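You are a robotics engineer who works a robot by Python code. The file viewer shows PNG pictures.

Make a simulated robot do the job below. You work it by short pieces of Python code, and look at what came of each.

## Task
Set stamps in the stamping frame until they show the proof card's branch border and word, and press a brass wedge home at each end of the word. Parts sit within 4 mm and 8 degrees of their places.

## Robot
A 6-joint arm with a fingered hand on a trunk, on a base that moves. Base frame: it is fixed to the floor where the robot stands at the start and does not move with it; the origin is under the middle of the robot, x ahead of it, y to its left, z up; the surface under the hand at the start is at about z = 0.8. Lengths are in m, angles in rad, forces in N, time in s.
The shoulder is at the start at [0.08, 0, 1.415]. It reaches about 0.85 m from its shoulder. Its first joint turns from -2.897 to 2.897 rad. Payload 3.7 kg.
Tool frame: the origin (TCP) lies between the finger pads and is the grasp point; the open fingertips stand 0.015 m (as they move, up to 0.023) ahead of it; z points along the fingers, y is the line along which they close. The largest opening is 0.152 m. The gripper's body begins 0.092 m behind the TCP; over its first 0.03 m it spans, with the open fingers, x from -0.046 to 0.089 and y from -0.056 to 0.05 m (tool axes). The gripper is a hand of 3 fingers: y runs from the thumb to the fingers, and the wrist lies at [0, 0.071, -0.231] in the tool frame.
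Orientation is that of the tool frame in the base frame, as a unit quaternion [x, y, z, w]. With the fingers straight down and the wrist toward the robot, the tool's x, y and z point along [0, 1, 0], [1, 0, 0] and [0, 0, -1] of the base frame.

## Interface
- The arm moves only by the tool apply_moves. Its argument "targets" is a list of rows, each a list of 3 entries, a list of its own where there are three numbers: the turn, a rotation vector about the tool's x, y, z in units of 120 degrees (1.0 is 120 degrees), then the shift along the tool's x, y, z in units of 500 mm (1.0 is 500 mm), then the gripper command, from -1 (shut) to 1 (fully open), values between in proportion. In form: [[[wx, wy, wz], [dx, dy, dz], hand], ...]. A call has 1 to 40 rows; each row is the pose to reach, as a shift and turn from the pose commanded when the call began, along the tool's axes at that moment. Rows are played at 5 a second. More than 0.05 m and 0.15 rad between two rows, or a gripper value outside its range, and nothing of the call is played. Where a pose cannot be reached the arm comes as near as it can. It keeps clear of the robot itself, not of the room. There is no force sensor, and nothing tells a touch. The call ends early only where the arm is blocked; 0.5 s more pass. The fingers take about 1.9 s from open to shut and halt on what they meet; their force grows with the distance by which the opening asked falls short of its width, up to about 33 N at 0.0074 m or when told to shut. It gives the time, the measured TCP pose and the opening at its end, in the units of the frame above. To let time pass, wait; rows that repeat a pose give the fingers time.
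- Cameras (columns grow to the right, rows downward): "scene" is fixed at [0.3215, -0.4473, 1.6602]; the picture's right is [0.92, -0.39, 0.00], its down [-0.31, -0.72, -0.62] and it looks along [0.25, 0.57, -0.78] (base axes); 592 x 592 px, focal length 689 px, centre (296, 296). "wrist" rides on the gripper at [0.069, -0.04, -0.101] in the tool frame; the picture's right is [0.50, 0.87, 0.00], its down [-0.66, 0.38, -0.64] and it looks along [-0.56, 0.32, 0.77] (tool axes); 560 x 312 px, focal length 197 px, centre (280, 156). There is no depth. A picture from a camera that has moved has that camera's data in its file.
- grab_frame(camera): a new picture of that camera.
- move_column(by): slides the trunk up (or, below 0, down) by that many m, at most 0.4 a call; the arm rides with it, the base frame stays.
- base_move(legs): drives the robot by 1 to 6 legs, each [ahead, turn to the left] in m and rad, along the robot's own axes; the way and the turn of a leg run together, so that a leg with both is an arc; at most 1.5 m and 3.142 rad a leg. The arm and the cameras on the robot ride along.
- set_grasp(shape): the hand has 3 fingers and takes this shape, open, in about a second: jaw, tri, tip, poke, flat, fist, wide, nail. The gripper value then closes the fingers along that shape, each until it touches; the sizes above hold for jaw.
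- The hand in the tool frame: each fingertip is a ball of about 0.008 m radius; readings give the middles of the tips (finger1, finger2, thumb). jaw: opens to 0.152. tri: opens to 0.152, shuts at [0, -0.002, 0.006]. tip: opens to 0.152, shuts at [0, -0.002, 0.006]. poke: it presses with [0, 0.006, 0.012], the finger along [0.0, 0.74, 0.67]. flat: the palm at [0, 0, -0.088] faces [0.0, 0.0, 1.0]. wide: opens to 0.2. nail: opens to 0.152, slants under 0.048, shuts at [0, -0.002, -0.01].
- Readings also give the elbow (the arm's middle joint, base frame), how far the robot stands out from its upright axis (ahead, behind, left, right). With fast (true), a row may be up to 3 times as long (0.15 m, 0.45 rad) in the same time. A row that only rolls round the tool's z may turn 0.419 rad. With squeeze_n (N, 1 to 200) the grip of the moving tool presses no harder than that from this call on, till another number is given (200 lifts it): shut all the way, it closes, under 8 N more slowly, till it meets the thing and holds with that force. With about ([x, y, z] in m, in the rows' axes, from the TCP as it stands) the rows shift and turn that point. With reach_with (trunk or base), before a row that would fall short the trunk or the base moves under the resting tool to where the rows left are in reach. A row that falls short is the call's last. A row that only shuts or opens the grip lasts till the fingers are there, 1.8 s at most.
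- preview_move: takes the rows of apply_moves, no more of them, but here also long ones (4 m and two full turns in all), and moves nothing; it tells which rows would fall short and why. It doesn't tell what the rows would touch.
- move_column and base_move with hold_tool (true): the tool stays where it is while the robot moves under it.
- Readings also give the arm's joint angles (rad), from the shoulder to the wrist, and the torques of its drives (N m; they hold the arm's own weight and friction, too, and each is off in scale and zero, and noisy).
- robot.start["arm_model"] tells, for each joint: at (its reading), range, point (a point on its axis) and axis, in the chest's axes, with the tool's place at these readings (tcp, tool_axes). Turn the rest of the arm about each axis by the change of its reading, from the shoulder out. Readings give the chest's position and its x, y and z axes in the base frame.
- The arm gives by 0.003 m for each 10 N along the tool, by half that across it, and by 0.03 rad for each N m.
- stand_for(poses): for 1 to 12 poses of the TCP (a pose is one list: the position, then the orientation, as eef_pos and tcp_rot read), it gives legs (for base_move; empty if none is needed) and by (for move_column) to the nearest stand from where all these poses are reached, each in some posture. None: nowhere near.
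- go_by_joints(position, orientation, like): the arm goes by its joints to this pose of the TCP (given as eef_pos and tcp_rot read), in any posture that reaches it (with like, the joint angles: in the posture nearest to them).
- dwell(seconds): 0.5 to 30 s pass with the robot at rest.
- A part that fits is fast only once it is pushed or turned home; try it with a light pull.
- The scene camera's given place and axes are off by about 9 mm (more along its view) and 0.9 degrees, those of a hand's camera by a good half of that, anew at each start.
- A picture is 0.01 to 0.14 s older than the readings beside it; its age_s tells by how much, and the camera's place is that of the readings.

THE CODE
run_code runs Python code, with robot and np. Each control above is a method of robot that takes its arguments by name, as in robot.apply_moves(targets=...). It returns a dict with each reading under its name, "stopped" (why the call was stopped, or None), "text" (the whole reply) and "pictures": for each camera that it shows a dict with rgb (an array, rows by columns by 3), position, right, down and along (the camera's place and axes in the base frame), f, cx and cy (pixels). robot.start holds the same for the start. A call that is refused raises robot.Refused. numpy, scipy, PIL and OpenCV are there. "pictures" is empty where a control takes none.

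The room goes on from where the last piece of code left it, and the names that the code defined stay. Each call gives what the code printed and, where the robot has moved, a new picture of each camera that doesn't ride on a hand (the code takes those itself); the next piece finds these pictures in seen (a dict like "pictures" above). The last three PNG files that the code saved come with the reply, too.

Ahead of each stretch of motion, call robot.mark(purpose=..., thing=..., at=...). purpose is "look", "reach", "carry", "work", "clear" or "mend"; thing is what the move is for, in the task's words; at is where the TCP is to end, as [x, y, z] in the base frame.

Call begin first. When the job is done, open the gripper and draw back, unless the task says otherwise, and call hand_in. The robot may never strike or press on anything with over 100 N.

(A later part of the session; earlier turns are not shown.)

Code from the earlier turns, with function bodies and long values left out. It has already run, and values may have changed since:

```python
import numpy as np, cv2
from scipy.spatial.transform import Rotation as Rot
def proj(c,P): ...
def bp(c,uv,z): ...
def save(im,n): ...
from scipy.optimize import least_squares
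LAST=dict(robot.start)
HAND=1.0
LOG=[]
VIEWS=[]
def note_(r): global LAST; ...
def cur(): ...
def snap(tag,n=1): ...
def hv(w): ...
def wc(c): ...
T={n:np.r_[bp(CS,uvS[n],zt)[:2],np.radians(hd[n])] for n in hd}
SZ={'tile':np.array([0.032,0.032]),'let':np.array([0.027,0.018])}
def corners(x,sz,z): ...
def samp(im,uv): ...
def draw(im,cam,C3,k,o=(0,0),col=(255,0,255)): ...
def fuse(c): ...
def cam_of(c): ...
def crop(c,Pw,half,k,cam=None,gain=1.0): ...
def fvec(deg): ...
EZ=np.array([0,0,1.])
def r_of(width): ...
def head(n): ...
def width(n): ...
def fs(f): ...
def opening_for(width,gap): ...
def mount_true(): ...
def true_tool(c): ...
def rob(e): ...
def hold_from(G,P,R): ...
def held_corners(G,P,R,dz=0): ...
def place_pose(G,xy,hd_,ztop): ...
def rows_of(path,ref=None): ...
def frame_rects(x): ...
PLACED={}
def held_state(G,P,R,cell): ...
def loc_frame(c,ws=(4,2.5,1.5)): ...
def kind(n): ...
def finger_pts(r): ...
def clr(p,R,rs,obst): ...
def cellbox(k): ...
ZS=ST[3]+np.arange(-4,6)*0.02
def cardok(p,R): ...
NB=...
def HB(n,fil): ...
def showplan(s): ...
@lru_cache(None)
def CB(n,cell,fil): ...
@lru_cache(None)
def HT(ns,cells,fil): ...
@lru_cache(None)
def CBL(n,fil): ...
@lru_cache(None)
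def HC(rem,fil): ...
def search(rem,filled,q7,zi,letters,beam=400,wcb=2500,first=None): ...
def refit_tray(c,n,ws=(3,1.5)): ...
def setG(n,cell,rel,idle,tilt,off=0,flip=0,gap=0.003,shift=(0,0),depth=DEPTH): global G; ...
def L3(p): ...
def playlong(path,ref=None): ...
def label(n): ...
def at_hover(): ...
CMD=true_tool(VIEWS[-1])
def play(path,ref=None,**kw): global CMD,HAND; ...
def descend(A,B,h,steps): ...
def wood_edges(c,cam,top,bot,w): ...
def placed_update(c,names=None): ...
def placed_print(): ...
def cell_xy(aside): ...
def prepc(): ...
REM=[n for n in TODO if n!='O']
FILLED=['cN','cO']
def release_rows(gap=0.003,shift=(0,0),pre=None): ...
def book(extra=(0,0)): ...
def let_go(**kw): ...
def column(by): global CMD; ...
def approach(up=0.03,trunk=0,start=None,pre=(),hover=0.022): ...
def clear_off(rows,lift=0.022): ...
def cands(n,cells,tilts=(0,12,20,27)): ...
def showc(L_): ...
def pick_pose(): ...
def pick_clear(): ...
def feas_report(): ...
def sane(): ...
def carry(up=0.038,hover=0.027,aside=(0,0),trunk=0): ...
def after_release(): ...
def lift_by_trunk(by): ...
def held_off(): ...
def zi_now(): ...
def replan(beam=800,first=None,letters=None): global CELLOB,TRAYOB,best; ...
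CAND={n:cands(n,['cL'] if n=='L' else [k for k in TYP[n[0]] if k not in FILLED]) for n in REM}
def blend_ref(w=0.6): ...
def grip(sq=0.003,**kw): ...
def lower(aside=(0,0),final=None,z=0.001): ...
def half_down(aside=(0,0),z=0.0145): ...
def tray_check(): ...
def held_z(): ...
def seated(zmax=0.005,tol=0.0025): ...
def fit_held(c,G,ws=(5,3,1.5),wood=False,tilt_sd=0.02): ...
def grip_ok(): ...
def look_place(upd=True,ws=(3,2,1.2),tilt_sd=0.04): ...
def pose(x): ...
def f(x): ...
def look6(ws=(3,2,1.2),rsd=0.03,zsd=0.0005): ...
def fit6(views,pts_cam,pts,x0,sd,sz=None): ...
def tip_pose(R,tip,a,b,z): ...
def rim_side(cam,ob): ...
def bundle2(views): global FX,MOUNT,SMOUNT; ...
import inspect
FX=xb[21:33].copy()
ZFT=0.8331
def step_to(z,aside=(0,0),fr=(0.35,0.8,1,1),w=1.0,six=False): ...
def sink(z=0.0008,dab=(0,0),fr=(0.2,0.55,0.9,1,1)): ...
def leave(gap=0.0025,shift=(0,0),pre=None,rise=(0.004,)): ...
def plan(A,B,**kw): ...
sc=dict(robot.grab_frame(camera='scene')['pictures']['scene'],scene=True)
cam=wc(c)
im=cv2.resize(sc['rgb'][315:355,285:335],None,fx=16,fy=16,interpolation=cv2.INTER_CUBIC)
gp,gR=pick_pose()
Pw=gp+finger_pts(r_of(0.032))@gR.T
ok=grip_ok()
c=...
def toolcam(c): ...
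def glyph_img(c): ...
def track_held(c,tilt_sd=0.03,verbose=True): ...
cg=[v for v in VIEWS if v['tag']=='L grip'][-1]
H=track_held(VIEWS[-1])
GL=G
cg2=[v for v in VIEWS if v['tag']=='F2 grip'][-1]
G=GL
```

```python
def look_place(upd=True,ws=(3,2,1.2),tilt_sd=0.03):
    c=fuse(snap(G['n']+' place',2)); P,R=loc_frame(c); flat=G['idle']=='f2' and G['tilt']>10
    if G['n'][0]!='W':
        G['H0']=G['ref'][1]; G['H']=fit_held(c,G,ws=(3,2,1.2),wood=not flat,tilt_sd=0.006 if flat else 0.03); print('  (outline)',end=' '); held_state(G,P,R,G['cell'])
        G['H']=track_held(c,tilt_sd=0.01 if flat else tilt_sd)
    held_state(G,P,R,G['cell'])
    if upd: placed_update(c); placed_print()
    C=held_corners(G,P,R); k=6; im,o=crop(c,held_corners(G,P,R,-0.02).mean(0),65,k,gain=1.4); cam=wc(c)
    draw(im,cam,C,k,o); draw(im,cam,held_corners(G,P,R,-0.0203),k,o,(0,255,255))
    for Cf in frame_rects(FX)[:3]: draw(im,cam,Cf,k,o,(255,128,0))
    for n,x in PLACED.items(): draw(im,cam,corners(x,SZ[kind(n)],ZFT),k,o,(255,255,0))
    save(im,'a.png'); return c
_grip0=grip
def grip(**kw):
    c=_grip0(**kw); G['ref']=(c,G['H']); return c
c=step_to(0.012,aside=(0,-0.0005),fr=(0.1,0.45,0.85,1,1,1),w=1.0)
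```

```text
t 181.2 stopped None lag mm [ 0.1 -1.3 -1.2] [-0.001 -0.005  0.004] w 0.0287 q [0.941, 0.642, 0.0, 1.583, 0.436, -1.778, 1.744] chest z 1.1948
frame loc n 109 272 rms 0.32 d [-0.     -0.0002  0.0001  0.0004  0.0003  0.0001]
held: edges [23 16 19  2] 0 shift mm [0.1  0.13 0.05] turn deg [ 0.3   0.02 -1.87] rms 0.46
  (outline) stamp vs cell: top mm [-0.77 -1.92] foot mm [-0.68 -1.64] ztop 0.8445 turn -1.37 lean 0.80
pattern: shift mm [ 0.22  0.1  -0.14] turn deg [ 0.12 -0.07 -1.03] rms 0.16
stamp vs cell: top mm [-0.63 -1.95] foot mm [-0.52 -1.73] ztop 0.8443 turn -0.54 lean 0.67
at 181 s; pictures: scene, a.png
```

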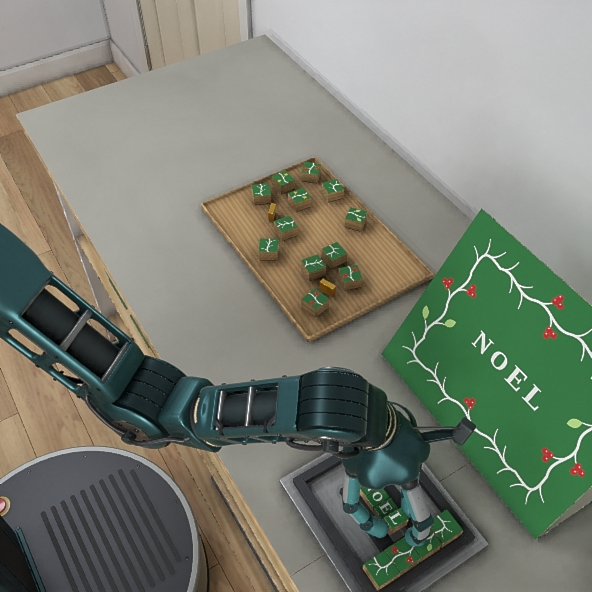

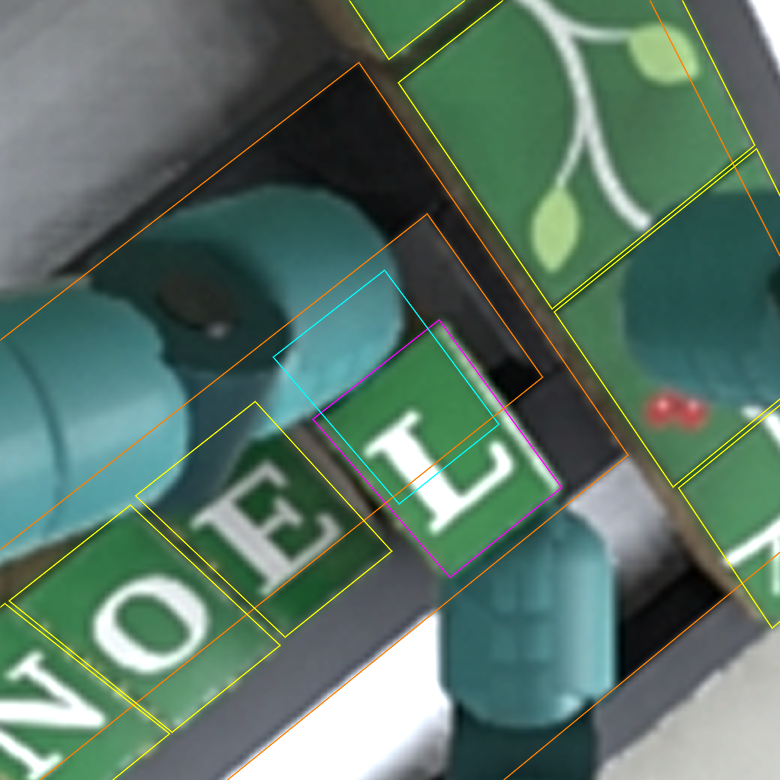

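```python
c=step_to(0.0085,aside=(0,-0.001),fr=(0.05,0.4,0.9,1,1),w=1.0)
```

```text
t 182.3 stopped None lag mm [-0.7 -0.6  1. ] [-0.     0.    -0.002] w 0.0287 q [0.935, 0.634, 0.0, 1.59, 0.429, -1.778, 1.728] chest z 1.1949
frame loc n 110 271 rms 0.32 d [-0.0004  0.0002  0.0004 -0.0001 -0.0001  0.0003]
held: edges [23 16 19  2] 0 shift mm [0.14 0.19 0.02] turn deg [ 0.55  0.03 -2.22] rms 0.46
  (outline) stamp vs cell: top mm [-0.67 -0.77] foot mm [-0.69 -0.66] ztop 0.8426 turn -0.97 lean 0.33
pattern: shift mm [ 0.25  0.14 -0.13] turn deg [-0.13 -0.16 -0.82] rms 0.16
stamp vs cell: top mm [-0.54 -0.79] foot mm [-0.49 -0.92] ztop 0.8424 turn 0.44 lean 0.37
at 182 s; pictures: scene, a.png
```

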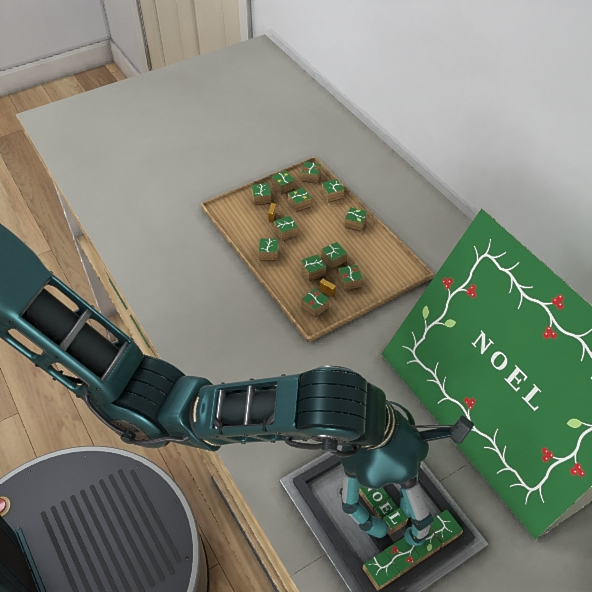

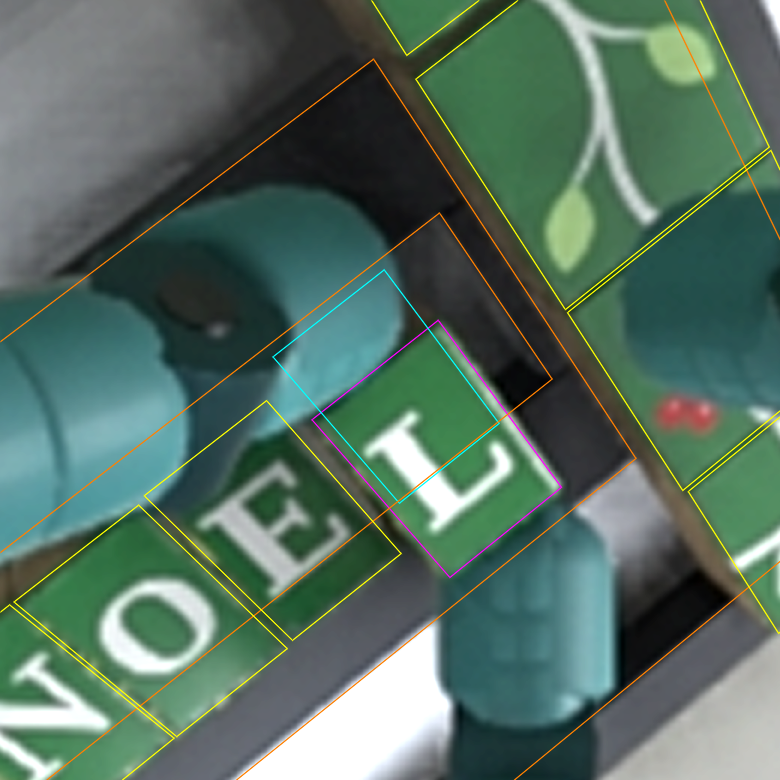

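```python
c=sink(z=0.0008,dab=(0.0005,0),fr=(0.05,0.3,0.65,0.95,1)); print(seated())
```

```text
t 183.4 stopped None lag mm [0.9 0.8 0.6] [ 0.002 -0.001 -0.001] w 0.0287 q [0.934, 0.623, 0.0, 1.58, 0.428, -1.759, 1.719] chest z 1.1949
torques [0.23, 12.22, -0.93, 3.69, 0.28, 0.3, -0.22] tips [[0.0185, 0.0107, 0.0053], [-0.0203, 0.0125, 0.0055], [-0.0001, -0.0224, 0.0062]]
frame loc n 112 287 rms 0.37 d [ 0.0005  0.0007  0.0001 -0.001   0.0003  0.0003]
held: edges [23 16 13  2] 0 shift mm [-0.11  0.07  0.02] turn deg [-0.17 -0.09 -2.1 ] rms 0.42
  (outline) stamp vs cell: top mm [-0.18 -0.43] foot mm [-0.16 -0.58] ztop 0.8361 turn -0.82 lean 0.41
pattern: shift mm [-0.1   0.08 -0.17] turn deg [-0.05 -0.29 -0.97] rms 0.15
stamp vs cell: top mm [-0.16 -0.44] foot mm [-0.07 -0.54] ztop 0.8359 turn 0.31 lean 0.39
True
at 183 s; pictures: scene, a.png
```

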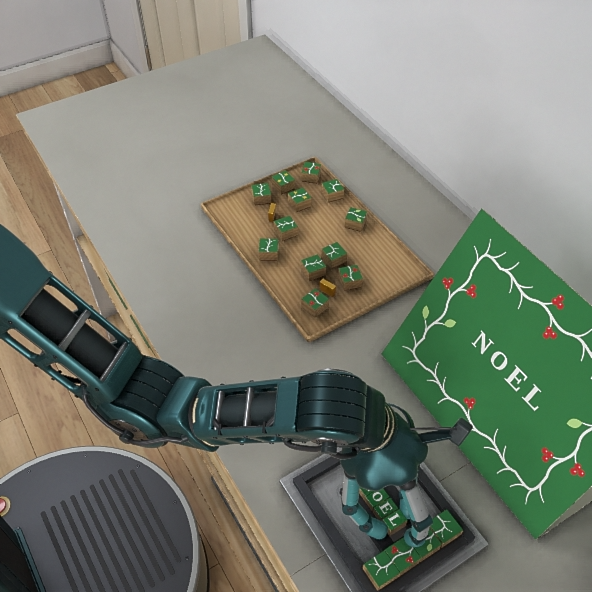

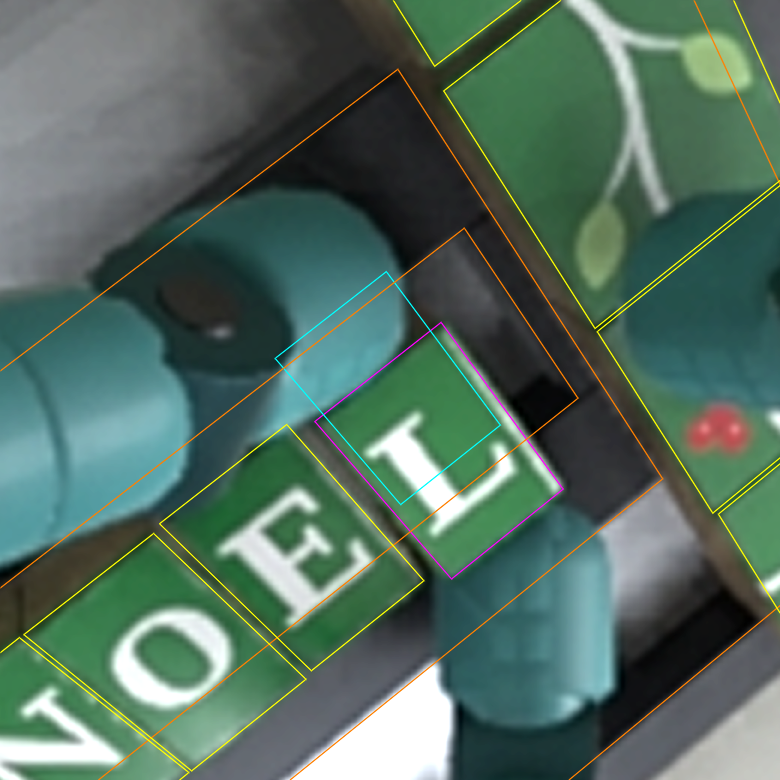

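```python
def leave(gap=0.0025,shift=(0,0),pre=None,down=0.):
    global CMD
    th=np.degrees(FX[2]); f2w=lambda a: a[0]*fvec(th)+a[1]*fvec(th+90)
    p,R=CMD; ho=hv(opening_for(width(G['n']),gap)); rows=[]
    if pre is not None or down: p=p+f2w(pre or (0,0))-down*EZ; rows+=[(p,R,HAND),(p,R,HAND)]
    p=p+f2w(shift); rows+=[(p,R,ho),(p,R,ho)]; book(pre or (0,0))
    robot.mark(purpose='clear',thing=label(G['n']),at=L3(p+0.019*EZ))
    r=play(rows+[(p+z*EZ,R,ho) for z in(0.004,0.012,0.019)]); assert r['stopped'] is None
    return after_release()
c=leave(gap=0.003,down=0.0015)
replan(600)
```

```text
t 186.0 stopped None lag mm [ 3.1 -0.  -1.5] [ 0.001 -0.001 -0.001] w 0.0392 q [0.932, 0.646, 0.0, 1.6, 0.431, -1.796, 1.74] chest z 1.1948
frame loc n 127 347 rms 0.39 d [ 0.0001  0.001   0.0005 -0.0015  0.0015 -0.001 ]
L at frame mm [ -0.33 -25.54] turn 0.05 z 0.8331 edges [[11, 14, 19, 2]] rms 0.46
placed: N(-0.3,1.2,0.6) O(-0.4,1.6,0.1) C2(0.1,0.5,0.0) E(0.4,1.7,-0.0) C4(0.1,0.1,0.1) B3(-0.5,0.2,0.3) F2(-0.6,0.2,0.2) L(-0.3,0.3,0.0)
cost 163.5
P1 -> T1  flip   0 rel   0 idle th tilt  0 off -7  q7 2.3 -> -2.3 trunk 1.20 1.20  clear 4.0 1.9
B1 -> T2  flip   0 rel   0 idle f1 tilt  0 off -7  q7 -2.5 -> 1.8 trunk 1.20 1.20  clear 3.2 -2.7
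B4 -> D2  flip   0 rel 270 idle th tilt 27 off  0  q7 2.5 -> 2.0 trunk 1.26 1.26  clear 4.0 3.0
P3 -> T3  flip   0 rel 180 idle f2 tilt 12 off -7  q7 2.2 -> 2.8 trunk 1.26 1.26  clear 3.5 -3.8
C3 -> BL  flip   0 rel 180 idle th tilt 20 off  0  q7 1.5 -> -2.2 trunk 1.26 1.26  clear 4.0 3.0
C1 -> TL  flip   0 rel 270 idle th tilt 20 off  0  q7 -2.5 -> -2.1 trunk 1.26 1.26  clear 4.0 2.2
P4 -> D3  flip   0 rel   0 idle f2 tilt 20 off  0  q7 -1.9 -> 2.7 trunk 1.26 1.26  clear 4.0 -0.8
B2 -> L1  flip   0 rel 180 idle f1 tilt 12 off -4  q7 2.8 -> -2.9 trunk 1.26 1.26  clear 4.0 0.5
F1 -> L2  flip   0 rel   0 idle th tilt 27 off -7  q7 -1.8 -> 2.0 trunk 1.26 1.26  clear 4.0 2.9
P2 -> D1  flip   0 rel   0 idle f2 tilt 20 off  0  q7 2.4 -> 2.8 trunk 1.26 1.26  clear 3.7 -1.2
W1 -> wL  flip   0 rel 270 idle f1 tilt 12 off  0  q7 2.0 -> 1.8 trunk 1.26 1.26  clear 4.0 -4.0
W2 -> wR  flip 180 rel  90 idle f2 tilt 12 off  0  q7 1.6 -> 2.7 trunk 1.32 1.32  clear 4.0 -4.0
at 186 s; pictures: scene, b.png
```

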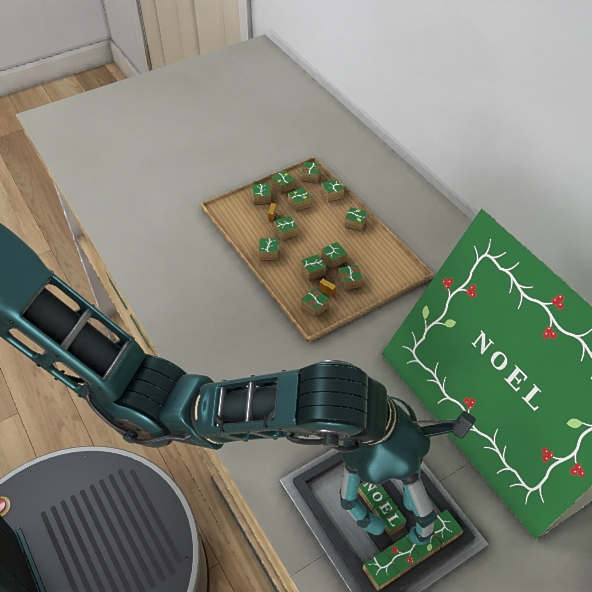

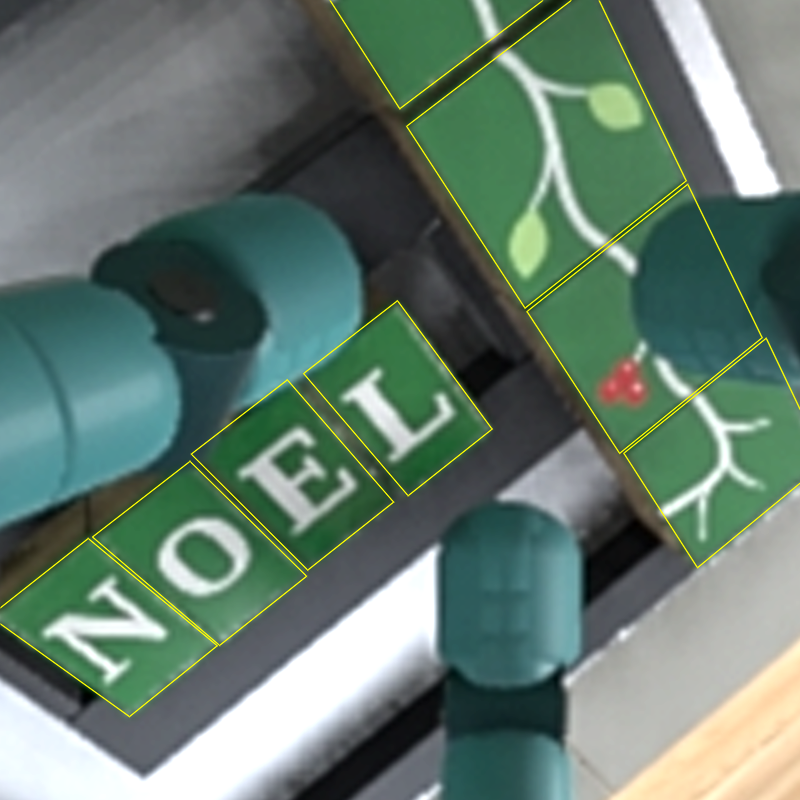

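```python
src=inspect.getsource(search).replace("k_+=0.5","k_+=BOTH")
exec(src); BOTH=9
print(NB)
replan(1500)
for n in ('P1','P2','P3','P4','B1','B2','B4','F1','C1','C3'): print(n,T[n][:2].round(3),round(head(n)),end=' | ')
```

```text
{'T1': ('TL', 'T2'), 'T2': ('T1', 'T3'), 'T3': ('T2', 'TR'), 'D1': ('BL', 'D2'), 'D2': ('D1', 'D3'), 'D3': ('D2', 'BR'), 'L1': ('TL', 'L2'), 'L2': ('L1', 'BL'), 'R1': ('TR', 'R2'), 'R2': ('R1', 'BR')}
cost 188.2
B4 -> T2  flip   0 rel  90 idle f2 tilt  0 off  0  q7 1.7 -> -1.8 trunk 1.30 1.24  clear 4.0 3.0
P1 -> D3  flip   0 rel   0 idle f2 tilt  0 off -4  q7 -1.9 -> 2.7 trunk 1.24 1.24  clear 4.0 0.6
P4 -> T1  flip   0 rel   0 idle th tilt 27 off -7  q7 2.0 -> -2.0 trunk 1.24 1.24  clear 4.0 2.5
B1 -> D2  flip   0 rel   0 idle f1 tilt  0 off -7  q7 -2.5 -> -1.4 trunk 1.24 1.32  clear 3.2 -2.7
C1 -> TL  flip   0 rel 270 idle th tilt 27 off  0  q7 -2.4 -> -2.0 trunk 1.32 1.32  clear 4.0 3.0
P3 -> D1  flip   0 rel 180 idle f1 tilt 20 off -7  q7 -2.1 -> 1.7 trunk 1.32 1.32  clear 3.4 2.2
B2 -> L1  flip   0 rel 180 idle f1 tilt  0 off -4  q7 2.8 -> -2.9 trunk 1.32 1.32  clear 4.0 0.7
P2 -> T3  flip   0 rel   0 idle f1 tilt 12 off  0  q7 -1.9 -> 1.7 trunk 1.32 1.32  clear 3.8 -3.6
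C3 -> BL  flip   0 rel 180 idle th tilt 20 off  0  q7 1.5 -> -2.2 trunk 1.26 1.26  clear 4.0 2.2
F1 -> L2  flip   0 rel   0 idle th tilt 27 off  0  q7 -1.8 -> 2.0 trunk 1.26 1.26  clear 4.0 -2.5
W1 -> wL  flip   0 rel 270 idle f1 tilt 12 off  0  q7 2.0 -> 1.8 trunk 1.26 1.26  clear 4.0 -4.0
W2 -> wR  flip 180 rel  90 idle f2 tilt 12 off  0  q7 1.6 -> 2.7 trunk 1.32 1.32  clear 4.0 -4.0
P1 [0.622 0.448] 77 | P2 [0.629 0.349] 184 | P3 [0.635 0.246] 3 | P4 [0.583 0.314] 66 | B1 [0.73  0.466] -126 | B2 [0.681 0.202] 81 | B4 [0.607 0.177] 110 | F1 [0.75  0.321] -44 | C1 [0.745 0.405] 88 | C3 [0.679 0.258] -82 |
at 186 s; pictures: none, as the robot has not moved
```

```python
print(ZS)
def summ(n,cell,filled,rem,top=4):
    L_=[]
    for c_ in CAND[n]:
        if c_['cell']!=cell: continue
        ca=min([(v,k) for k,v in c_['ca'].items() if k in rem or k[0]=='S']+[(0.004,'')]); cb=min([(v,k) for k,v in c_['cb'].items() if k in filled]+[(0.003,'')])
        if ca[0]<0.0005 or cb[0]<-0.005: continue
        L_.append((c_['base']+max(0,0.003-ca[0])*2000+max(0,0.002-cb[0])*1500,c_,ca,cb))
    seen_=set()
    for s_,c_,ca,cb in sorted(L_,key=lambda t:t[0]):
        key=(c_['rel'],c_['idle'])
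        if key in seen_: continue
        seen_.add(key)
        print('%s>%s rel%3d %s t%2d o%2.0f q%.1f>%.1f z%.2f-%.2f/%.2f-%.2f ca %.1f%s cb %.1f%s'%(n,cell,c_['rel'],c_['idle'],c_['tilt'],c_['off']*1e3,c_['qa'],c_['qb'],ZS[c_['za'][0]],ZS[c_['za'][-1]],ZS[c_['zb'][0]],ZS[c_['zb'][-1]],ca[0]*1e3,ca[1],cb[0]*1e3,cb[1]))
        if len(seen_)>=top: break
for cell,extra in (('T3',[]),('D3',[]),('T1',['T2','T3']),('D1',['D2','D3'])):
    for n in ('P1','P2','P3','P4'): summ(n,cell,FILLED+extra,[r_ for r_ in REM if r_[0] in 'WCF'],3)
for cell,extra in (('T2',['T3']),('D2',['D3'])):
    for n in ('B1','B2','B4'): summ(n,cell,FILLED+extra,[r_ for r_ in REM if r_[0] in 'WCF'],3)
```

```text
[1.1565 1.1765 1.1965 1.2165 1.2365 1.2565 1.2765 1.2965 1.3165 1.3365]
P1>T3 rel  0 th t12 o-4 q2.2>-2.2 z1.16-1.34/1.16-1.34 ca 3.0S2 cb -3.6cL
P2>T3 rel  0 f1 t12 o 0 q-1.9>1.7 z1.26-1.34/1.16-1.32 ca 3.8W1 cb -3.6cL
P3>T3 rel180 f2 t 0 o-7 q2.2>2.8 z1.20-1.34/1.16-1.34 ca 3.3W2 cb -2.4R1
P4>T3 rel  0 th t12 o 0 q2.2>-2.2 z1.22-1.34/1.16-1.34 ca 4.0 cb -3.6cL
P1>D3 rel  0 f2 t 0 o-4 q-1.9>2.7 z1.16-1.32/1.16-1.34 ca 4.0 cb 0.6cL
P2>D3 rel  0 f2 t 0 o-4 q2.4>2.7 z1.16-1.34/1.16-1.34 ca 4.0 cb 0.6cL
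P2>D3 rel  0 f1 t 0 o-4 q-1.8>-1.4 z1.24-1.34/1.28-1.34 ca 4.0 cb -0.4cL
P2>D3 rel180 f1 t20 o 7 q1.2>1.6 z1.28-1.34/1.22-1.34 ca 1.0W1 cb -1.1cL
P3>D3 rel180 f1 t20 o-7 q-2.1>1.6 z1.26-1.34/1.22-1.34 ca 3.4W2 cb -1.2cL
P3>D3 rel  0 f2 t27 o-7 q-0.8>2.7 z1.34-1.34/1.16-1.30 ca 1.8W2 cb -4.0R2
P4>D3 rel  0 f2 t 0 o-4 q-1.9>2.7 z1.26-1.34/1.16-1.34 ca 4.0 cb 0.6cL
P1>T1 rel  0 th t20 o-7 q2.1>-2.2 z1.18-1.34/1.18-1.34 ca 1.5S2 cb 2.2T2
P2>T1 rel  0 f1 t20 o-7 q-1.9>1.8 z1.26-1.28/1.16-1.34 ca 4.0 cb 2.2T2
P2>T1 rel180 f1 t 0 o 7 q1.2>-1.2 z1.30-1.30/1.30-1.30 ca 4.0 cb -0.3cN
P3>T1 rel180 f1 t 0 o-7 q-2.0>-1.2 z1.22-1.34/1.30-1.30 ca 3.4W2 cb -0.7cN
P3>T1 rel180 f2 t 0 o-7 q2.2>2.9 z1.20-1.34/1.22-1.34 ca 3.3W2 cb -2.7cN
P4>T1 rel  0 th t27 o-7 q2.0>-2.0 z1.24-1.34/1.20-1.34 ca 4.0 cb 2.5cN
P1>D1 rel  0 f2 t 0 o-4 q-1.9>2.8 z1.16-1.32/1.20-1.34 ca 4.0 cb -0.7cN
P2>D1 rel  0 f2 t 0 o 0 q2.4>2.8 z1.16-1.34/1.20-1.34 ca 3.7W1 cb -0.7cN
P2>D1 rel180 f1 t20 o 7 q1.2>1.7 z1.28-1.34/1.24-1.34 ca 1.0W1 cb -1.2cN
P3>D1 rel180 f1 t20 o-7 q-2.1>1.7 z1.26-1.34/1.24-1.34 ca 3.4W2 cb 2.2D2
P3>D1 rel  0 f2 t27 o-7 q-0.8>2.8 z1.34-1.34/1.26-1.34 ca 1.8W2 cb -1.6cN
P4>D1 rel  0 f2 t 0 o 0 q-1.9>2.8 z1.26-1.34/1.20-1.34 ca 4.0 cb -0.7cN
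B1>T2 rel180 f2 t20 o 7 q-1.4>2.8 z1.16-1.18/1.22-1.30 ca 4.0 cb -4.1cO
B1>D2 rel  0 f1 t 0 o-7 q-2.5>-1.4 z1.16-1.24/1.32-1.34 ca 3.2S2 cb -2.7cE
B1>D2 rel180 th t12 o 0 q2.4>-2.4 z1.16-1.26/1.20-1.34 ca 3.2S1 cb -3.6cO
B2>D2 rel180 f1 t20 o 0 q2.8>1.6 z1.16-1.34/1.24-1.34 ca 4.0 cb -1.2cO
at 186 s; pictures: none, as the robot has not moved
```

```python
def gap_pen(cell,fil):
    if cell not in NB or not all(m in fil for m in NB[cell]): return 0
    if cell in('T3','D3'): return 0.5 if cell[0]+'1' not in fil else 6
    if cell in('T2','D2'): return 8
    if cell in('T1','D1'): return 2
    return 0
src2=src.replace("if c_['cell'] in NB and all(m in fil for m in NB[c_['cell']]): k_+=BOTH","k_+=gap_pen(c_['cell'],fil)"); assert src2!=src
exec(src2); replan(2500)
```

```text
cost 167.8
P3 -> T3  flip   0 rel 180 idle f2 tilt  0 off -4  q7 2.2 -> 2.8 trunk 1.20 1.20  clear 0.9 -0.4
C3 -> BL  flip   0 rel 180 idle th tilt 12 off  0  q7 1.5 -> -2.4 trunk 1.22 1.22  clear 4.0 3.0
B1 -> T2  flip   0 rel 180 idle f2 tilt 20 off  7  q7 -1.4 -> 2.8 trunk 1.18 1.26  clear 4.0 -4.1
B4 -> D2  flip   0 rel 270 idle th tilt 27 off  0  q7 2.5 -> 2.0 trunk 1.26 1.26  clear 4.0 3.0
P4 -> T1  flip   0 rel   0 idle th tilt 27 off -7  q7 2.0 -> -2.0 trunk 1.26 1.26  clear 4.0 2.5
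C1 -> TL  flip   0 rel 270 idle th tilt 20 off  0  q7 -2.5 -> -2.1 trunk 1.26 1.26  clear 4.0 2.2
P1 -> D3  flip   0 rel   0 idle f2 tilt 20 off  0  q7 -1.8 -> 2.7 trunk 1.26 1.26  clear 2.5 -0.8
B2 -> L1  flip   0 rel 180 idle f1 tilt 12 off -4  q7 2.8 -> -2.9 trunk 1.26 1.26  clear 4.0 0.5
F1 -> L2  flip   0 rel   0 idle th tilt 27 off -7  q7 -1.8 -> 2.0 trunk 1.26 1.26  clear 4.0 2.9
P2 -> D1  flip   0 rel   0 idle f2 tilt 20 off  0  q7 2.4 -> 2.8 trunk 1.26 1.26  clear 3.7 -1.2
W1 -> wL  flip   0 rel 270 idle f1 tilt 12 off  0  q7 2.0 -> 1.8 trunk 1.26 1.26  clear 4.0 -4.0
W2 -> wR  flip 180 rel  90 idle f2 tilt 12 off  0  q7 1.6 -> 2.7 trunk 1.32 1.32  clear 4.0 -4.0
at 186 s; pictures: none, as the robot has not moved
```

```python
rm=[r_ for r_ in REM if r_[0] in 'W']
for cell,extra in (('L1',['TL']),('L1',['TL','L2']),('T2',[]),('D2',[])):
    print('--',cell,extra)
    for n in ('B1','B2','B4'): summ(n,cell,FILLED+extra,rm,4)
for cell,extra in (('L2',['BL']),('L2',['BL','L1'])):
    print('--',cell,extra); summ('F1',cell,FILLED+extra,rm,4)
for cell,extra in (('TL',[]),('TL',['T1']),('BL',[]),('BL',['D1'])):
    print('--',cell,extra)
    for n in ('C1','C3'): summ(n,cell,FILLED+extra,rm,3)
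```

```text
-- L1 ['TL']
B2>L1 rel180 f1 t27 o-7 q2.8>-2.8 z1.16-1.34/1.28-1.34 ca 4.0 cb 2.9TL
-- L1 ['TL', 'L2']
B2>L1 rel180 f1 t27 o-7 q2.8>-2.8 z1.16-1.34/1.28-1.34 ca 4.0 cb 2.9TL
-- T2 []
B1>T2 rel  0 f1 t 0 o-7 q-2.5>1.8 z1.16-1.24/1.16-1.28 ca 3.2S2 cb -2.7cO
B1>T2 rel180 f2 t20 o 7 q-1.4>2.8 z1.16-1.18/1.22-1.30 ca 4.0 cb -4.1cO
B2>T2 rel270 f1 t20 o 0 q1.1>-2.8 z1.28-1.34/1.24-1.32 ca 4.0 cb 2.2cO
B2>T2 rel 90 f2 t20 o 0 q2.4>-1.8 z1.16-1.28/1.16-1.34 ca 3.8W2 cb 3.0
B4>T2 rel 90 f2 t 0 o 0 q1.7>-1.8 z1.30-1.34/1.16-1.28 ca 4.0 cb 3.0
-- D2 []
B1>D2 rel  0 f1 t 0 o-7 q-2.5>-1.4 z1.16-1.24/1.32-1.34 ca 3.2S2 cb -2.7cE
B1>D2 rel180 th t12 o 0 q2.4>-2.4 z1.16-1.26/1.20-1.34 ca 3.2S1 cb -3.6cO
B2>D2 rel270 f2 t20 o 0 q-0.7>-1.9 z1.34-1.34/1.20-1.34 ca 4.0 cb 2.2cO
B2>D2 rel180 f1 t12 o 0 q2.8>1.6 z1.16-1.34/1.24-1.34 ca 4.0 cb -1.0cO
B2>D2 rel270 th t27 o 0 q-2.7>2.0 z1.24-1.34/1.20-1.34 ca 4.0 cb 3.0
B2>D2 rel180 th t 0 o-4 q-1.3>-2.5 z1.28-1.30/1.16-1.34 ca 4.0 cb -2.7cO
B4>D2 rel270 th t27 o 0 q2.5>2.0 z1.26-1.34/1.20-1.34 ca 4.0 cb 3.0
B4>D2 rel270 f2 t27 o 0 q-1.3>-1.9 z1.28-1.34/1.20-1.34 ca 4.0 cb 3.0
-- L2 ['BL']
F1>L2 rel  0 th t27 o-7 q-1.8>2.0 z1.16-1.26/1.24-1.34 ca 4.0 cb 2.9BL
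-- L2 ['BL', 'L1']
F1>L2 rel  0 th t27 o-7 q-1.8>2.0 z1.16-1.26/1.24-1.34 ca 4.0 cb 2.9BL
-- TL []
C1>TL rel270 th t 0 o 0 q-2.7>-2.3 z1.16-1.20/1.16-1.34 ca 4.0 cb 3.0
C1>TL rel270 f1 t20 o 0 q1.3>1.9 z1.16-1.20/1.18-1.34 ca 4.0 cb 3.0
C1>TL rel  0 f2 t12 o 0 q-2.1>-1.7 z1.16-1.22/1.22-1.34 ca 4.0S2 cb 3.0
C3>TL rel  0 th t27 o 0 q-1.5>2.1 z1.18-1.22/1.22-1.34 ca 4.0 cb 3.0
C3>TL rel180 f2 t 0 o 0 q-2.6>1.3 z1.16-1.34/1.32-1.34 ca 4.0 cb 3.0
C3>TL rel270 f1 t 0 o 0 q-2.1>1.9 z1.16-1.34/1.18-1.34 ca 4.0 cb 3.0
-- TL ['T1']
C1>TL rel270 th t20 o 0 q-2.5>-2.1 z1.16-1.34/1.20-1.34 ca 4.0 cb 2.2T1
C1>TL rel270 f1 t20 o 0 q1.3>1.9 z1.16-1.20/1.18-1.34 ca 4.0 cb 2.2T1
C3>TL rel270 f1 t20 o 0 q-2.2>1.9 z1.16-1.24/1.18-1.34 ca 4.0 cb 2.2T1
C3>TL rel 90 f2 t12 o 0 q-0.9>2.9 z1.32-1.32/1.34-1.34 ca 4.0 cb 3.0
-- BL []
C1>BL rel180 f1 t 0 o 0 q2.9>1.8 z1.24-1.26/1.30-1.34 ca 4.0 cb 3.0
C1>BL rel270 th t27 o 0 q-2.4>2.0 z1.16-1.34/1.24-1.34 ca 4.0 cb 3.0
C1>BL rel  0 f2 t12 o 0 q-2.1>2.8 z1.16-1.22/1.26-1.34 ca 4.0S2 cb 3.0
C3>BL rel180 th t20 o 0 q1.5>-2.2 z1.20-1.26/1.24-1.34 ca 4.0 cb 3.0
C3>BL rel270 f2 t 0 o 0 q2.1>-1.9 z1.16-1.34/1.26-1.34 ca 4.0 cb 3.0
-- BL ['D1']
C1>BL rel  0 f2 t12 o 0 q-2.1>2.8 z1.16-1.22/1.26-1.34 ca 4.0S2 cb 3.0
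C3>BL rel180 th t20 o 0 q1.5>-2.2 z1.20-1.26/1.24-1.34 ca 4.0 cb 2.2D1
at 186 s; pictures: none, as the robot has not moved
```

```python
for fs_ in (['B1'],['B4','P1','P2','P4']):
    s_=search(REM,FILLED,LAST['joint angles'][6],zi_now(),[],beam=1500,wcb=1800,first=fs_); showplan(s_)
```

```text
cost 148.7
B1 -> T2  flip   0 rel   0 idle f1 tilt  0 off -7  q7 -2.5 -> 1.8 trunk 1.20 1.20  clear 3.2 -2.7
P3 -> T3  flip   0 rel 180 idle f2 tilt 12 off -7  q7 2.2 -> 2.8 trunk 1.22 1.22  clear 3.5 -3.8
C3 -> BL  flip   0 rel 180 idle th tilt 12 off  0  q7 1.5 -> -2.4 trunk 1.22 1.22  clear 4.0 3.0
B2 -> L1  flip   0 rel 270 idle th tilt 20 off  0  q7 -2.8 -> -2.2 trunk 1.22 1.22  clear 4.0 2.6
C1 -> TL  flip   0 rel   0 idle f2 tilt 12 off  0  q7 -2.1 -> -1.7 trunk 1.22 1.22  clear 4.0 3.0
F1 -> L2  flip   0 rel   0 idle th tilt 20 off -7  q7 -1.9 -> 2.2 trunk 1.22 1.22  clear 4.0 2.2
B4 -> D2  flip   0 rel 270 idle th tilt 27 off  0  q7 2.5 -> 2.0 trunk 1.32 1.32  clear 4.0 3.0
P4 -> T1  flip   0 rel   0 idle th tilt 27 off  0  q7 2.0 -> -2.0 trunk 1.32 1.32  clear 4.0 -2.1
P1 -> D3  flip   0 rel   0 idle f2 tilt 20 off  0  q7 -1.8 -> 2.7 trunk 1.32 1.32  clear 2.5 -0.8
P2 -> D1  flip   0 rel   0 idle f2 tilt 20 off  0  q7 2.4 -> 2.8 trunk 1.32 1.32  clear 3.7 -1.2
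W1 -> wL  flip   0 rel 270 idle f1 tilt 12 off  0  q7 2.0 -> 1.8 trunk 1.32 1.32  clear 4.0 -4.0
W2 -> wR  flip 180 rel  90 idle f2 tilt 12 off  0  q7 1.6 -> 2.7 trunk 1.32 1.32  clear 4.0 -4.0
cost 147.7
P1 -> T1  flip   0 rel   0 idle th tilt  0 off -7  q7 2.3 -> -2.3 trunk 1.20 1.20  clear 4.0 1.9
B1 -> T2  flip   0 rel   0 idle f1 tilt  0 off -7  q7 -2.5 -> 1.8 trunk 1.20 1.20  clear 3.2 -2.7
B4 -> D2  flip   0 rel 270 idle th tilt 27 off  0  q7 2.5 -> 2.0 trunk 1.26 1.26  clear 4.0 3.0
C1 -> TL  flip   0 rel 270 idle f1 tilt 27 off  0  q7 1.3 -> 1.9 trunk 1.26 1.26  clear 4.0 3.0
P2 -> D3  flip   0 rel   0 idle f2 tilt 20 off  0  q7 2.4 -> 2.7 trunk 1.26 1.26  clear 3.7 -0.8
B2 -> L1  flip   0 rel 180 idle f1 tilt  0 off -4  q7 2.8 -> -2.9 trunk 1.26 1.26  clear 4.0 0.7
P3 -> D1  flip   0 rel 180 idle f1 tilt 20 off -7  q7 -2.1 -> 1.7 trunk 1.26 1.26  clear 3.4 2.2
C3 -> BL  flip   0 rel 180 idle th tilt 20 off  0  q7 1.5 -> -2.2 trunk 1.26 1.26  clear 4.0 2.2
F1 -> L2  flip   0 rel   0 idle th tilt 27 off  0  q7 -1.8 -> 2.0 trunk 1.26 1.26  clear 4.0 -2.5
P4 -> T3  flip   0 rel   0 idle th tilt 12 off  0  q7 2.2 -> -2.2 trunk 1.26 1.26  clear 4.0 -3.6
W1 -> wL  flip   0 rel 270 idle th tilt 12 off  0  q7 -2.1 -> -2.3 trunk 1.26 1.26  clear 4.0 -4.0
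W2 -> wR  flip   0 rel 270 idle f1 tilt 12 off  0  q7 -2.6 -> 1.7 trunk 1.26 1.26  clear 4.0 -4.0
at 186 s; pictures: none, as the robot has not moved
```

```python
showc([c_ for c_ in CAND['B1'] if c_['cell']=='T2' and c_['rel']==0])
tray_check()
for off in (-0.007,-0.005,-0.003):
    for tilt in (0,6):
        setG('B1','T2',0,'f1',tilt,off=off,depth=0.004); print(off,tilt); feas_report()
```

```text
B1 T2 0 0 f1 0 -0.007 -----..... +++++++... {'S2': 3.2} {'TR': -0.8, 'cN': -0.2, 'cO': -2.7}
B1 T2 0 0 f1 0 -0.004 -----..... +++++++... {'S2': 1.1} {'TR': -2.9, 'cN': 2.0, 'cO': -2.7, 'cE': 1.1}
B1 T2 0 0 f1 0 0 -----..... +++++++... {'S2': -1.4} {'TR': -5.8, 'cO': -2.7, 'cE': -1.5}
B1 T2 0 0 f1 0 0.004 -----..... +++++++... {'S2': -3.4} {'TR': -8.5, 'cO': -2.7, 'cE': -2.7}
B1 T2 0 0 f1 0 0.007 -----..... +++++++... {'S2': -5.3} {'TR': -9.1, 'cO': -2.1, 'cE': -2.7}
not fully seen in place: {}
-0.007 0
pick 0 ([-0.34, 1.07, 0.0, 0.64, -0.42, -1.14, -2.46], True, [0.283, 0.786, 1.06])
pick 0.04 ([-0.34, 1.08, 0.0, 0.76, -0.4, -1.26, -2.52], True, [0.283, 0.826, 1.066])
place 0 ([0.95, 0.92, 0.0, 0.98, 0.71, -1.75, 1.87], True, [0.065, 0.792, 1.016])
place 0.04 ([0.95, 0.96, 0.0, 1.05, 0.72, -1.83, 1.94], True, [0.085, 0.832, 1.028])
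tray {'S2': 2.3} frame {'N': 0.8, 'O': -2.5, 'C2': -1.2, 'E': 2.0}
-0.007 6
pick 0 None
pick 0.04 None
place 0 ([0.93, 0.85, 0.0, 1.15, 0.64, -1.76, 1.88], True, [0.064, 0.793, 0.995])
place 0.04 ([0.93, 0.9, 0.0, 1.21, 0.65, -1.84, 1.95], True, [0.084, 0.833, 1.009])
tray {} frame {'N': -0.2, 'O': -2.9, 'C2': 2.8, 'E': 2.2}
-0.005 0
pick 0 ([-0.34, 1.05, 0.0, 0.67, -0.42, -1.16, -2.47], True, [0.282, 0.786, 1.056])
pick 0.04 ([-0.34, 1.07, 0.0, 0.78, -0.4, -1.27, -2.53], True, [0.282, 0.826, 1.063])
place 0 ([0.96, 0.93, 0.0, 0.97, 0.71, -1.75, 1.86], True, [0.065, 0.792, 1.018])
place 0.04 ([0.96, 0.97, 0.0, 1.03, 0.72, -1.83, 1.94], True, [0.085, 0.832, 1.03])
tray {'S2': 0.9} frame {'N': 2.3, 'O': -2.5, 'C2': -2.6, 'E': 0.4}
-0.005 6
pick 0 None
pick 0.04 None
place 0 ([0.93, 0.85, 0.0, 1.14, 0.64, -1.76, 1.88], True, [0.064, 0.793, 0.997])
place 0.04 ([0.93, 0.9, 0.0, 1.19, 0.65, -1.84, 1.94], True, [0.084, 0.833, 1.01])
tray {} frame {'N': 1.2, 'O': -2.9, 'C2': 1.3, 'E': 0.7}
-0.003 0
pick 0 ([-0.34, 1.04, 0.0, 0.7, -0.41, -1.17, -2.48], True, [0.28, 0.786, 1.052])
pick 0.04 ([-0.34, 1.06, 0.0, 0.8, -0.39, -1.28, -2.53], True, [0.28, 0.826, 1.06])
place 0 ([0.96, 0.93, 0.0, 0.95, 0.71, -1.74, 1.86], True, [0.065, 0.792, 1.02])
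place 0.04 ([0.96, 0.97, 0.0, 1.02, 0.72, -1.82, 1.93], True, [0.085, 0.832, 1.032])
tray {'S2': -0.4} frame {'N': 3.9, 'O': -2.5, 'C2': -3.9, 'E': -1.0}
-0.003 6
pick 0 None
pick 0.04 ([-0.36, 1.25, 0.0, 0.39, -0.46, -1.17, -2.47], True, [0.289, 0.827, 1.122])
place 0 ([0.93, 0.86, 0.0, 1.13, 0.64, -1.75, 1.87], True, [0.064, 0.793, 0.998])
place 0.04 ([0.93, 0.91, 0.0, 1.18, 0.65, -1.84, 1.94], True, [0.084, 0.833, 1.012])
tray {'S2': 3.7} frame {'N': 2.7, 'O': -2.9, 'C2': -0.3, 'E': -0.8}
at 186 s; pictures: none, as the robot has not moved
```

```python
setG('B1','T2',0,'f1',0,off=-0.0075,depth=0.004,gap=0.0025); print(pick_clear())
c=approach(up=0.012); print(sane(),pick_clear())
```

```text
{'S2': 2.9}
plan rows 44 card 0.041 low(mid) 0.823 elbow 0.945 bad [] qend [-0.34  1.07  0.    0.71 -0.41 -1.21 -2.5 ]
plan rows 38 card 0.041 low(mid) 0.824 elbow 0.945 bad [] qend [-0.34  1.07  0.    0.71 -0.41 -1.21 -2.5 ]
t 193.9 stopped None lag mm [3.1 6.5 7. ] [ 0.003 -0.     0.002] w 0.0416 q [-0.333, 1.037, 0.0, 0.775, -0.398, -1.232, -2.517] chest z 1.1948
localize n 169 rms 0.39 d [-0.0003  0.0005  0.0003 -0.0001 -0.0002  0.0004]
B1 refit mm [ 0.13 -0.02] deg -0.02 edges [15 15 17 11] rms 0.41
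hover offset mm [-1.6 -6.9 19. ] rot [-0.0009 -0.0016 -0.0015]
False {'S2': 3.0}
at 194 s; pictures: scene, a.png
```

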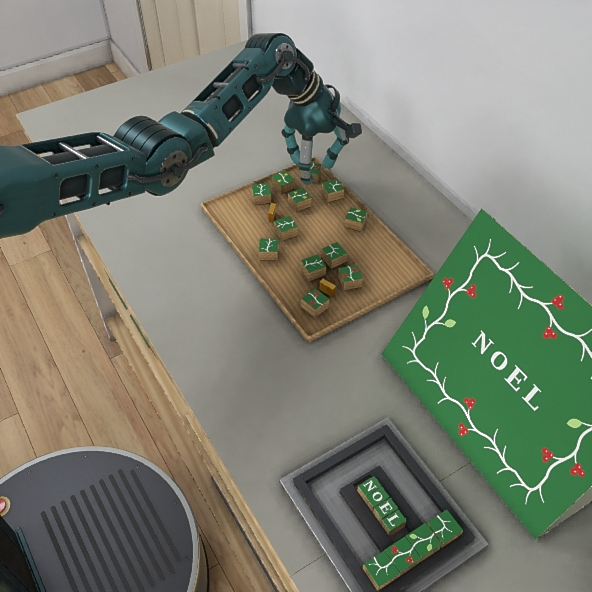

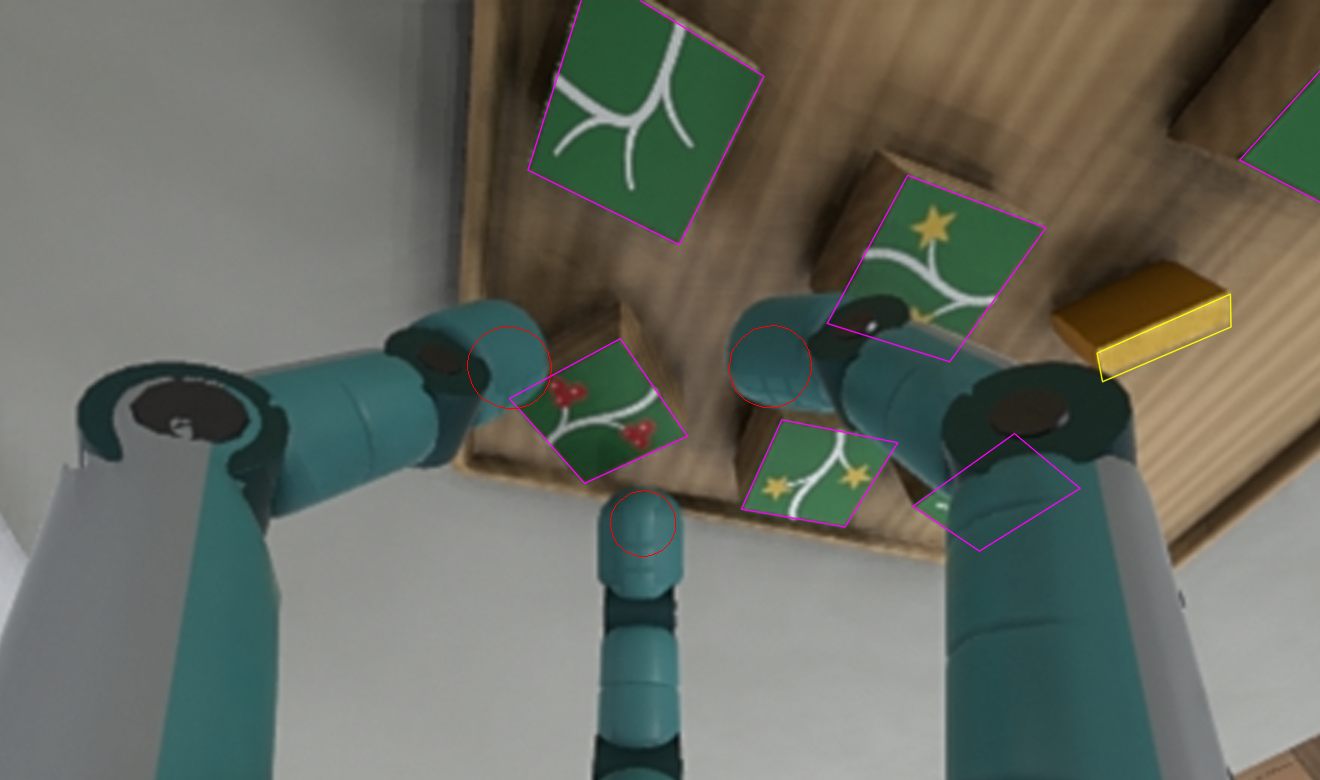

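```python
print('drift',np.abs(CMD[1]@CMD[1].T-np.eye(3)).max())
def orth(M): u,_,v=np.linalg.svd(M); return u@v
def play(path,ref=None,**kw):
    global HAND,CMD
    ref=ref or CMD; ref=(ref[0],orth(ref[1]))
    r=note_(robot.apply_moves(targets=rows_of(path,ref),**kw)); HAND=path[-1][2]
    p1=CMD[0]+CMD[1]@(ref[1].T@(path[-1][0]-ref[0])); R1=orth(CMD[1]@ref[1].T@path[-1][1])
    P,R=cur(); e=Rot.from_matrix(R1.T@R).as_rotvec(); a=0.2 if r['stopped'] is None else 1.0
    print('t %.1f'%r['clock'],'stopped',r['stopped'],'lag mm',((P-p1)*1e3).round(1),e.round(3),'w',r['grip_width'],'q',r['joint angles'],'chest z',r['chest position'][2])
    LOG[-1]['p1']=(p1,R1); CMD=(p1+a*(P-p1),orth(R1@Rot.from_rotvec(a*e).as_matrix())); return r
P,R=true_tool(VIEWS[-1]); Pr,Rr=cur(); print(((P-Pr)*1e3).round(1))
CMD=(0.5*(P+Pr),orth(0.5*(R+Rr)))
def descend(A,B,h,steps):
    dz=A[0][2]-B[0][2]; rows=[(B[0]+dz*s*EZ,B[1],h) for s in steps]
    return ([(B[0]+dz*EZ,B[1],h)] if np.linalg.norm((A[0]-B[0])[:2])>0.003 else [])+rows
c=grip(squeeze_n=10); print(grip_ok())
```

```text
drift 0.038559798494717135
[ 0.   0.5 -0.7]
t 196.5 stopped None lag mm [-0.8 -0.1 -1.4] [-0.     0.     0.001] w 0.0351 q [-0.342, 1.058, 0.0, 0.654, -0.419, -1.143, -2.463] chest z 1.1949
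localize n 130 rms 0.41 d [-0.0006 -0.0002  0.0004  0.0009  0.0001  0.0006]
grip err mm [-0.6  0.  -1.6] [-0.0006 -0.0002 -0.002 ] tips [[0.0159, 0.0086, 0.003], [-0.0227, 0.0115, 0.006], [-0.0006, -0.0256, 0.0071]]
held: edges [12 20 20 11] 0 shift mm [ 1.18 -0.27 -0.04] turn deg [-0.35 -0.12  0.3 ] rms 0.39
True
at 197 s; pictures: scene, b.png
```

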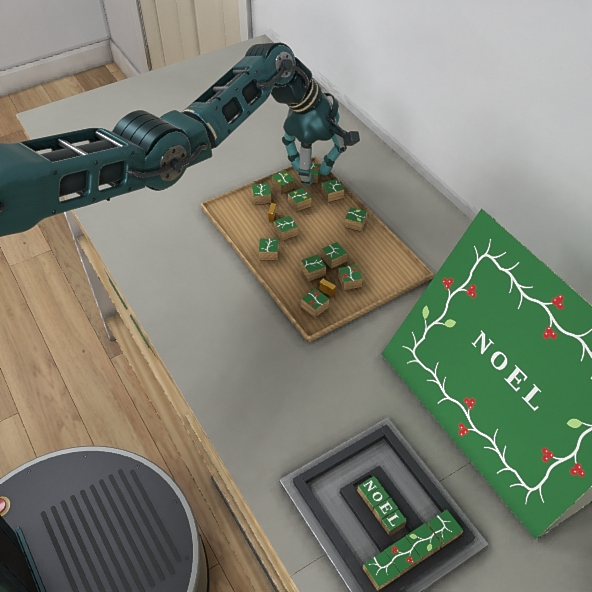

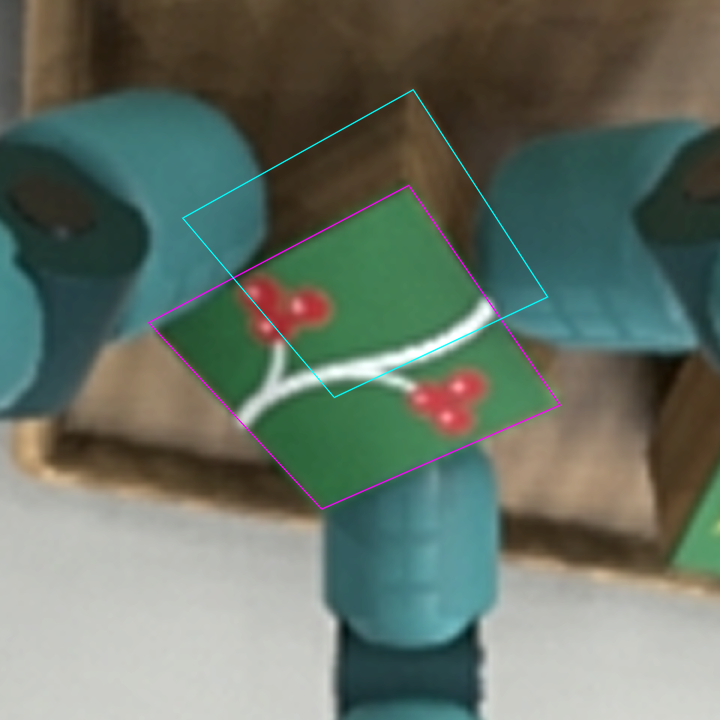

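```python
c=carry(hover=0.016,aside=(0,0.003))
def fin_clear(z,aside=(0,0),open_=0.):
    """finger clearance to the seated stamps with the held stamp z above its seat"""
    xy,hd_=cell_xy(aside); p,R=place_pose(G,xy,hd_,ZFT+z); ob={n:(x,SZ[kind(n)]+0.0004,ZFT) for n,x in PLACED.items()}
    return {k:round(v*1e3,1) for k,v in clr(p,R,(r_of(width(G['n'])+2*open_),),ob).items() if v<0.003}
for z in (0.001,0.003,0.005): print(z,fin_clear(z,(0,0.003)),fin_clear(z,(0,0.003),0.0015))
```

```text
plan rows 48 card 0.041 low(mid) 0.826 elbow 1.014 bad [] qend [ 0.95  0.91  0.    1.04  0.72 -1.78  1.91]
plan rows 38 card 0.041 low(mid) 0.827 elbow 1.014 bad [] qend [ 0.95  0.91  0.    1.04  0.72 -1.78  1.91]
t 204.6 stopped None lag mm [-1.5  0.8 -1.3] [-0.004 -0.001 -0.004] w 0.0351 q [0.953, 0.911, 0.0, 1.045, 0.714, -1.787, 1.911] chest z 1.1949
frame loc n 139 181 rms 0.44 d [ 0.0002  0.0004 -0.0007  0.      0.0004  0.0002]
held: edges [13 20 21 20] 1 shift mm [ 0.59  0.28 -0.07] turn deg [ 0.24  4.14 -1.08] rms 0.56
  (outline) stamp vs cell: top mm [-0.96  2.21] foot mm [-0.94  3.69] ztop 0.8483 turn -0.91 lean 4.04
pattern: shift mm [ 0.32 -0.18 -0.72] turn deg [ 0.24  6.36 -0.53] rms 0.12
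stamp vs cell: top mm [-1.34  2.29] foot mm [-1.33  4.58] ztop 0.8473 turn -0.36 lean 6.26
placed: N(-0.3,1.2,0.6) O(-0.4,1.6,0.1) C2(0.3,0.6,0.1) E(0.4,1.7,-0.0) C4(0.1,0.1,0.1) B3(-0.5,0.2,0.3) F2(-0.6,0.3,0.2) L(-0.3,0.3,0.0)
0.001 {'N': -2.7, 'O': -2.8} {'N': -3.8, 'O': -4.0}
0.003 {'N': -1.2, 'O': -1.5} {'N': -2.5, 'O': -2.7}
0.005 {'N': 0.2, 'O': -0.1} {'N': -0.9, 'O': -1.3}
at 205 s; pictures: scene, a.png
```

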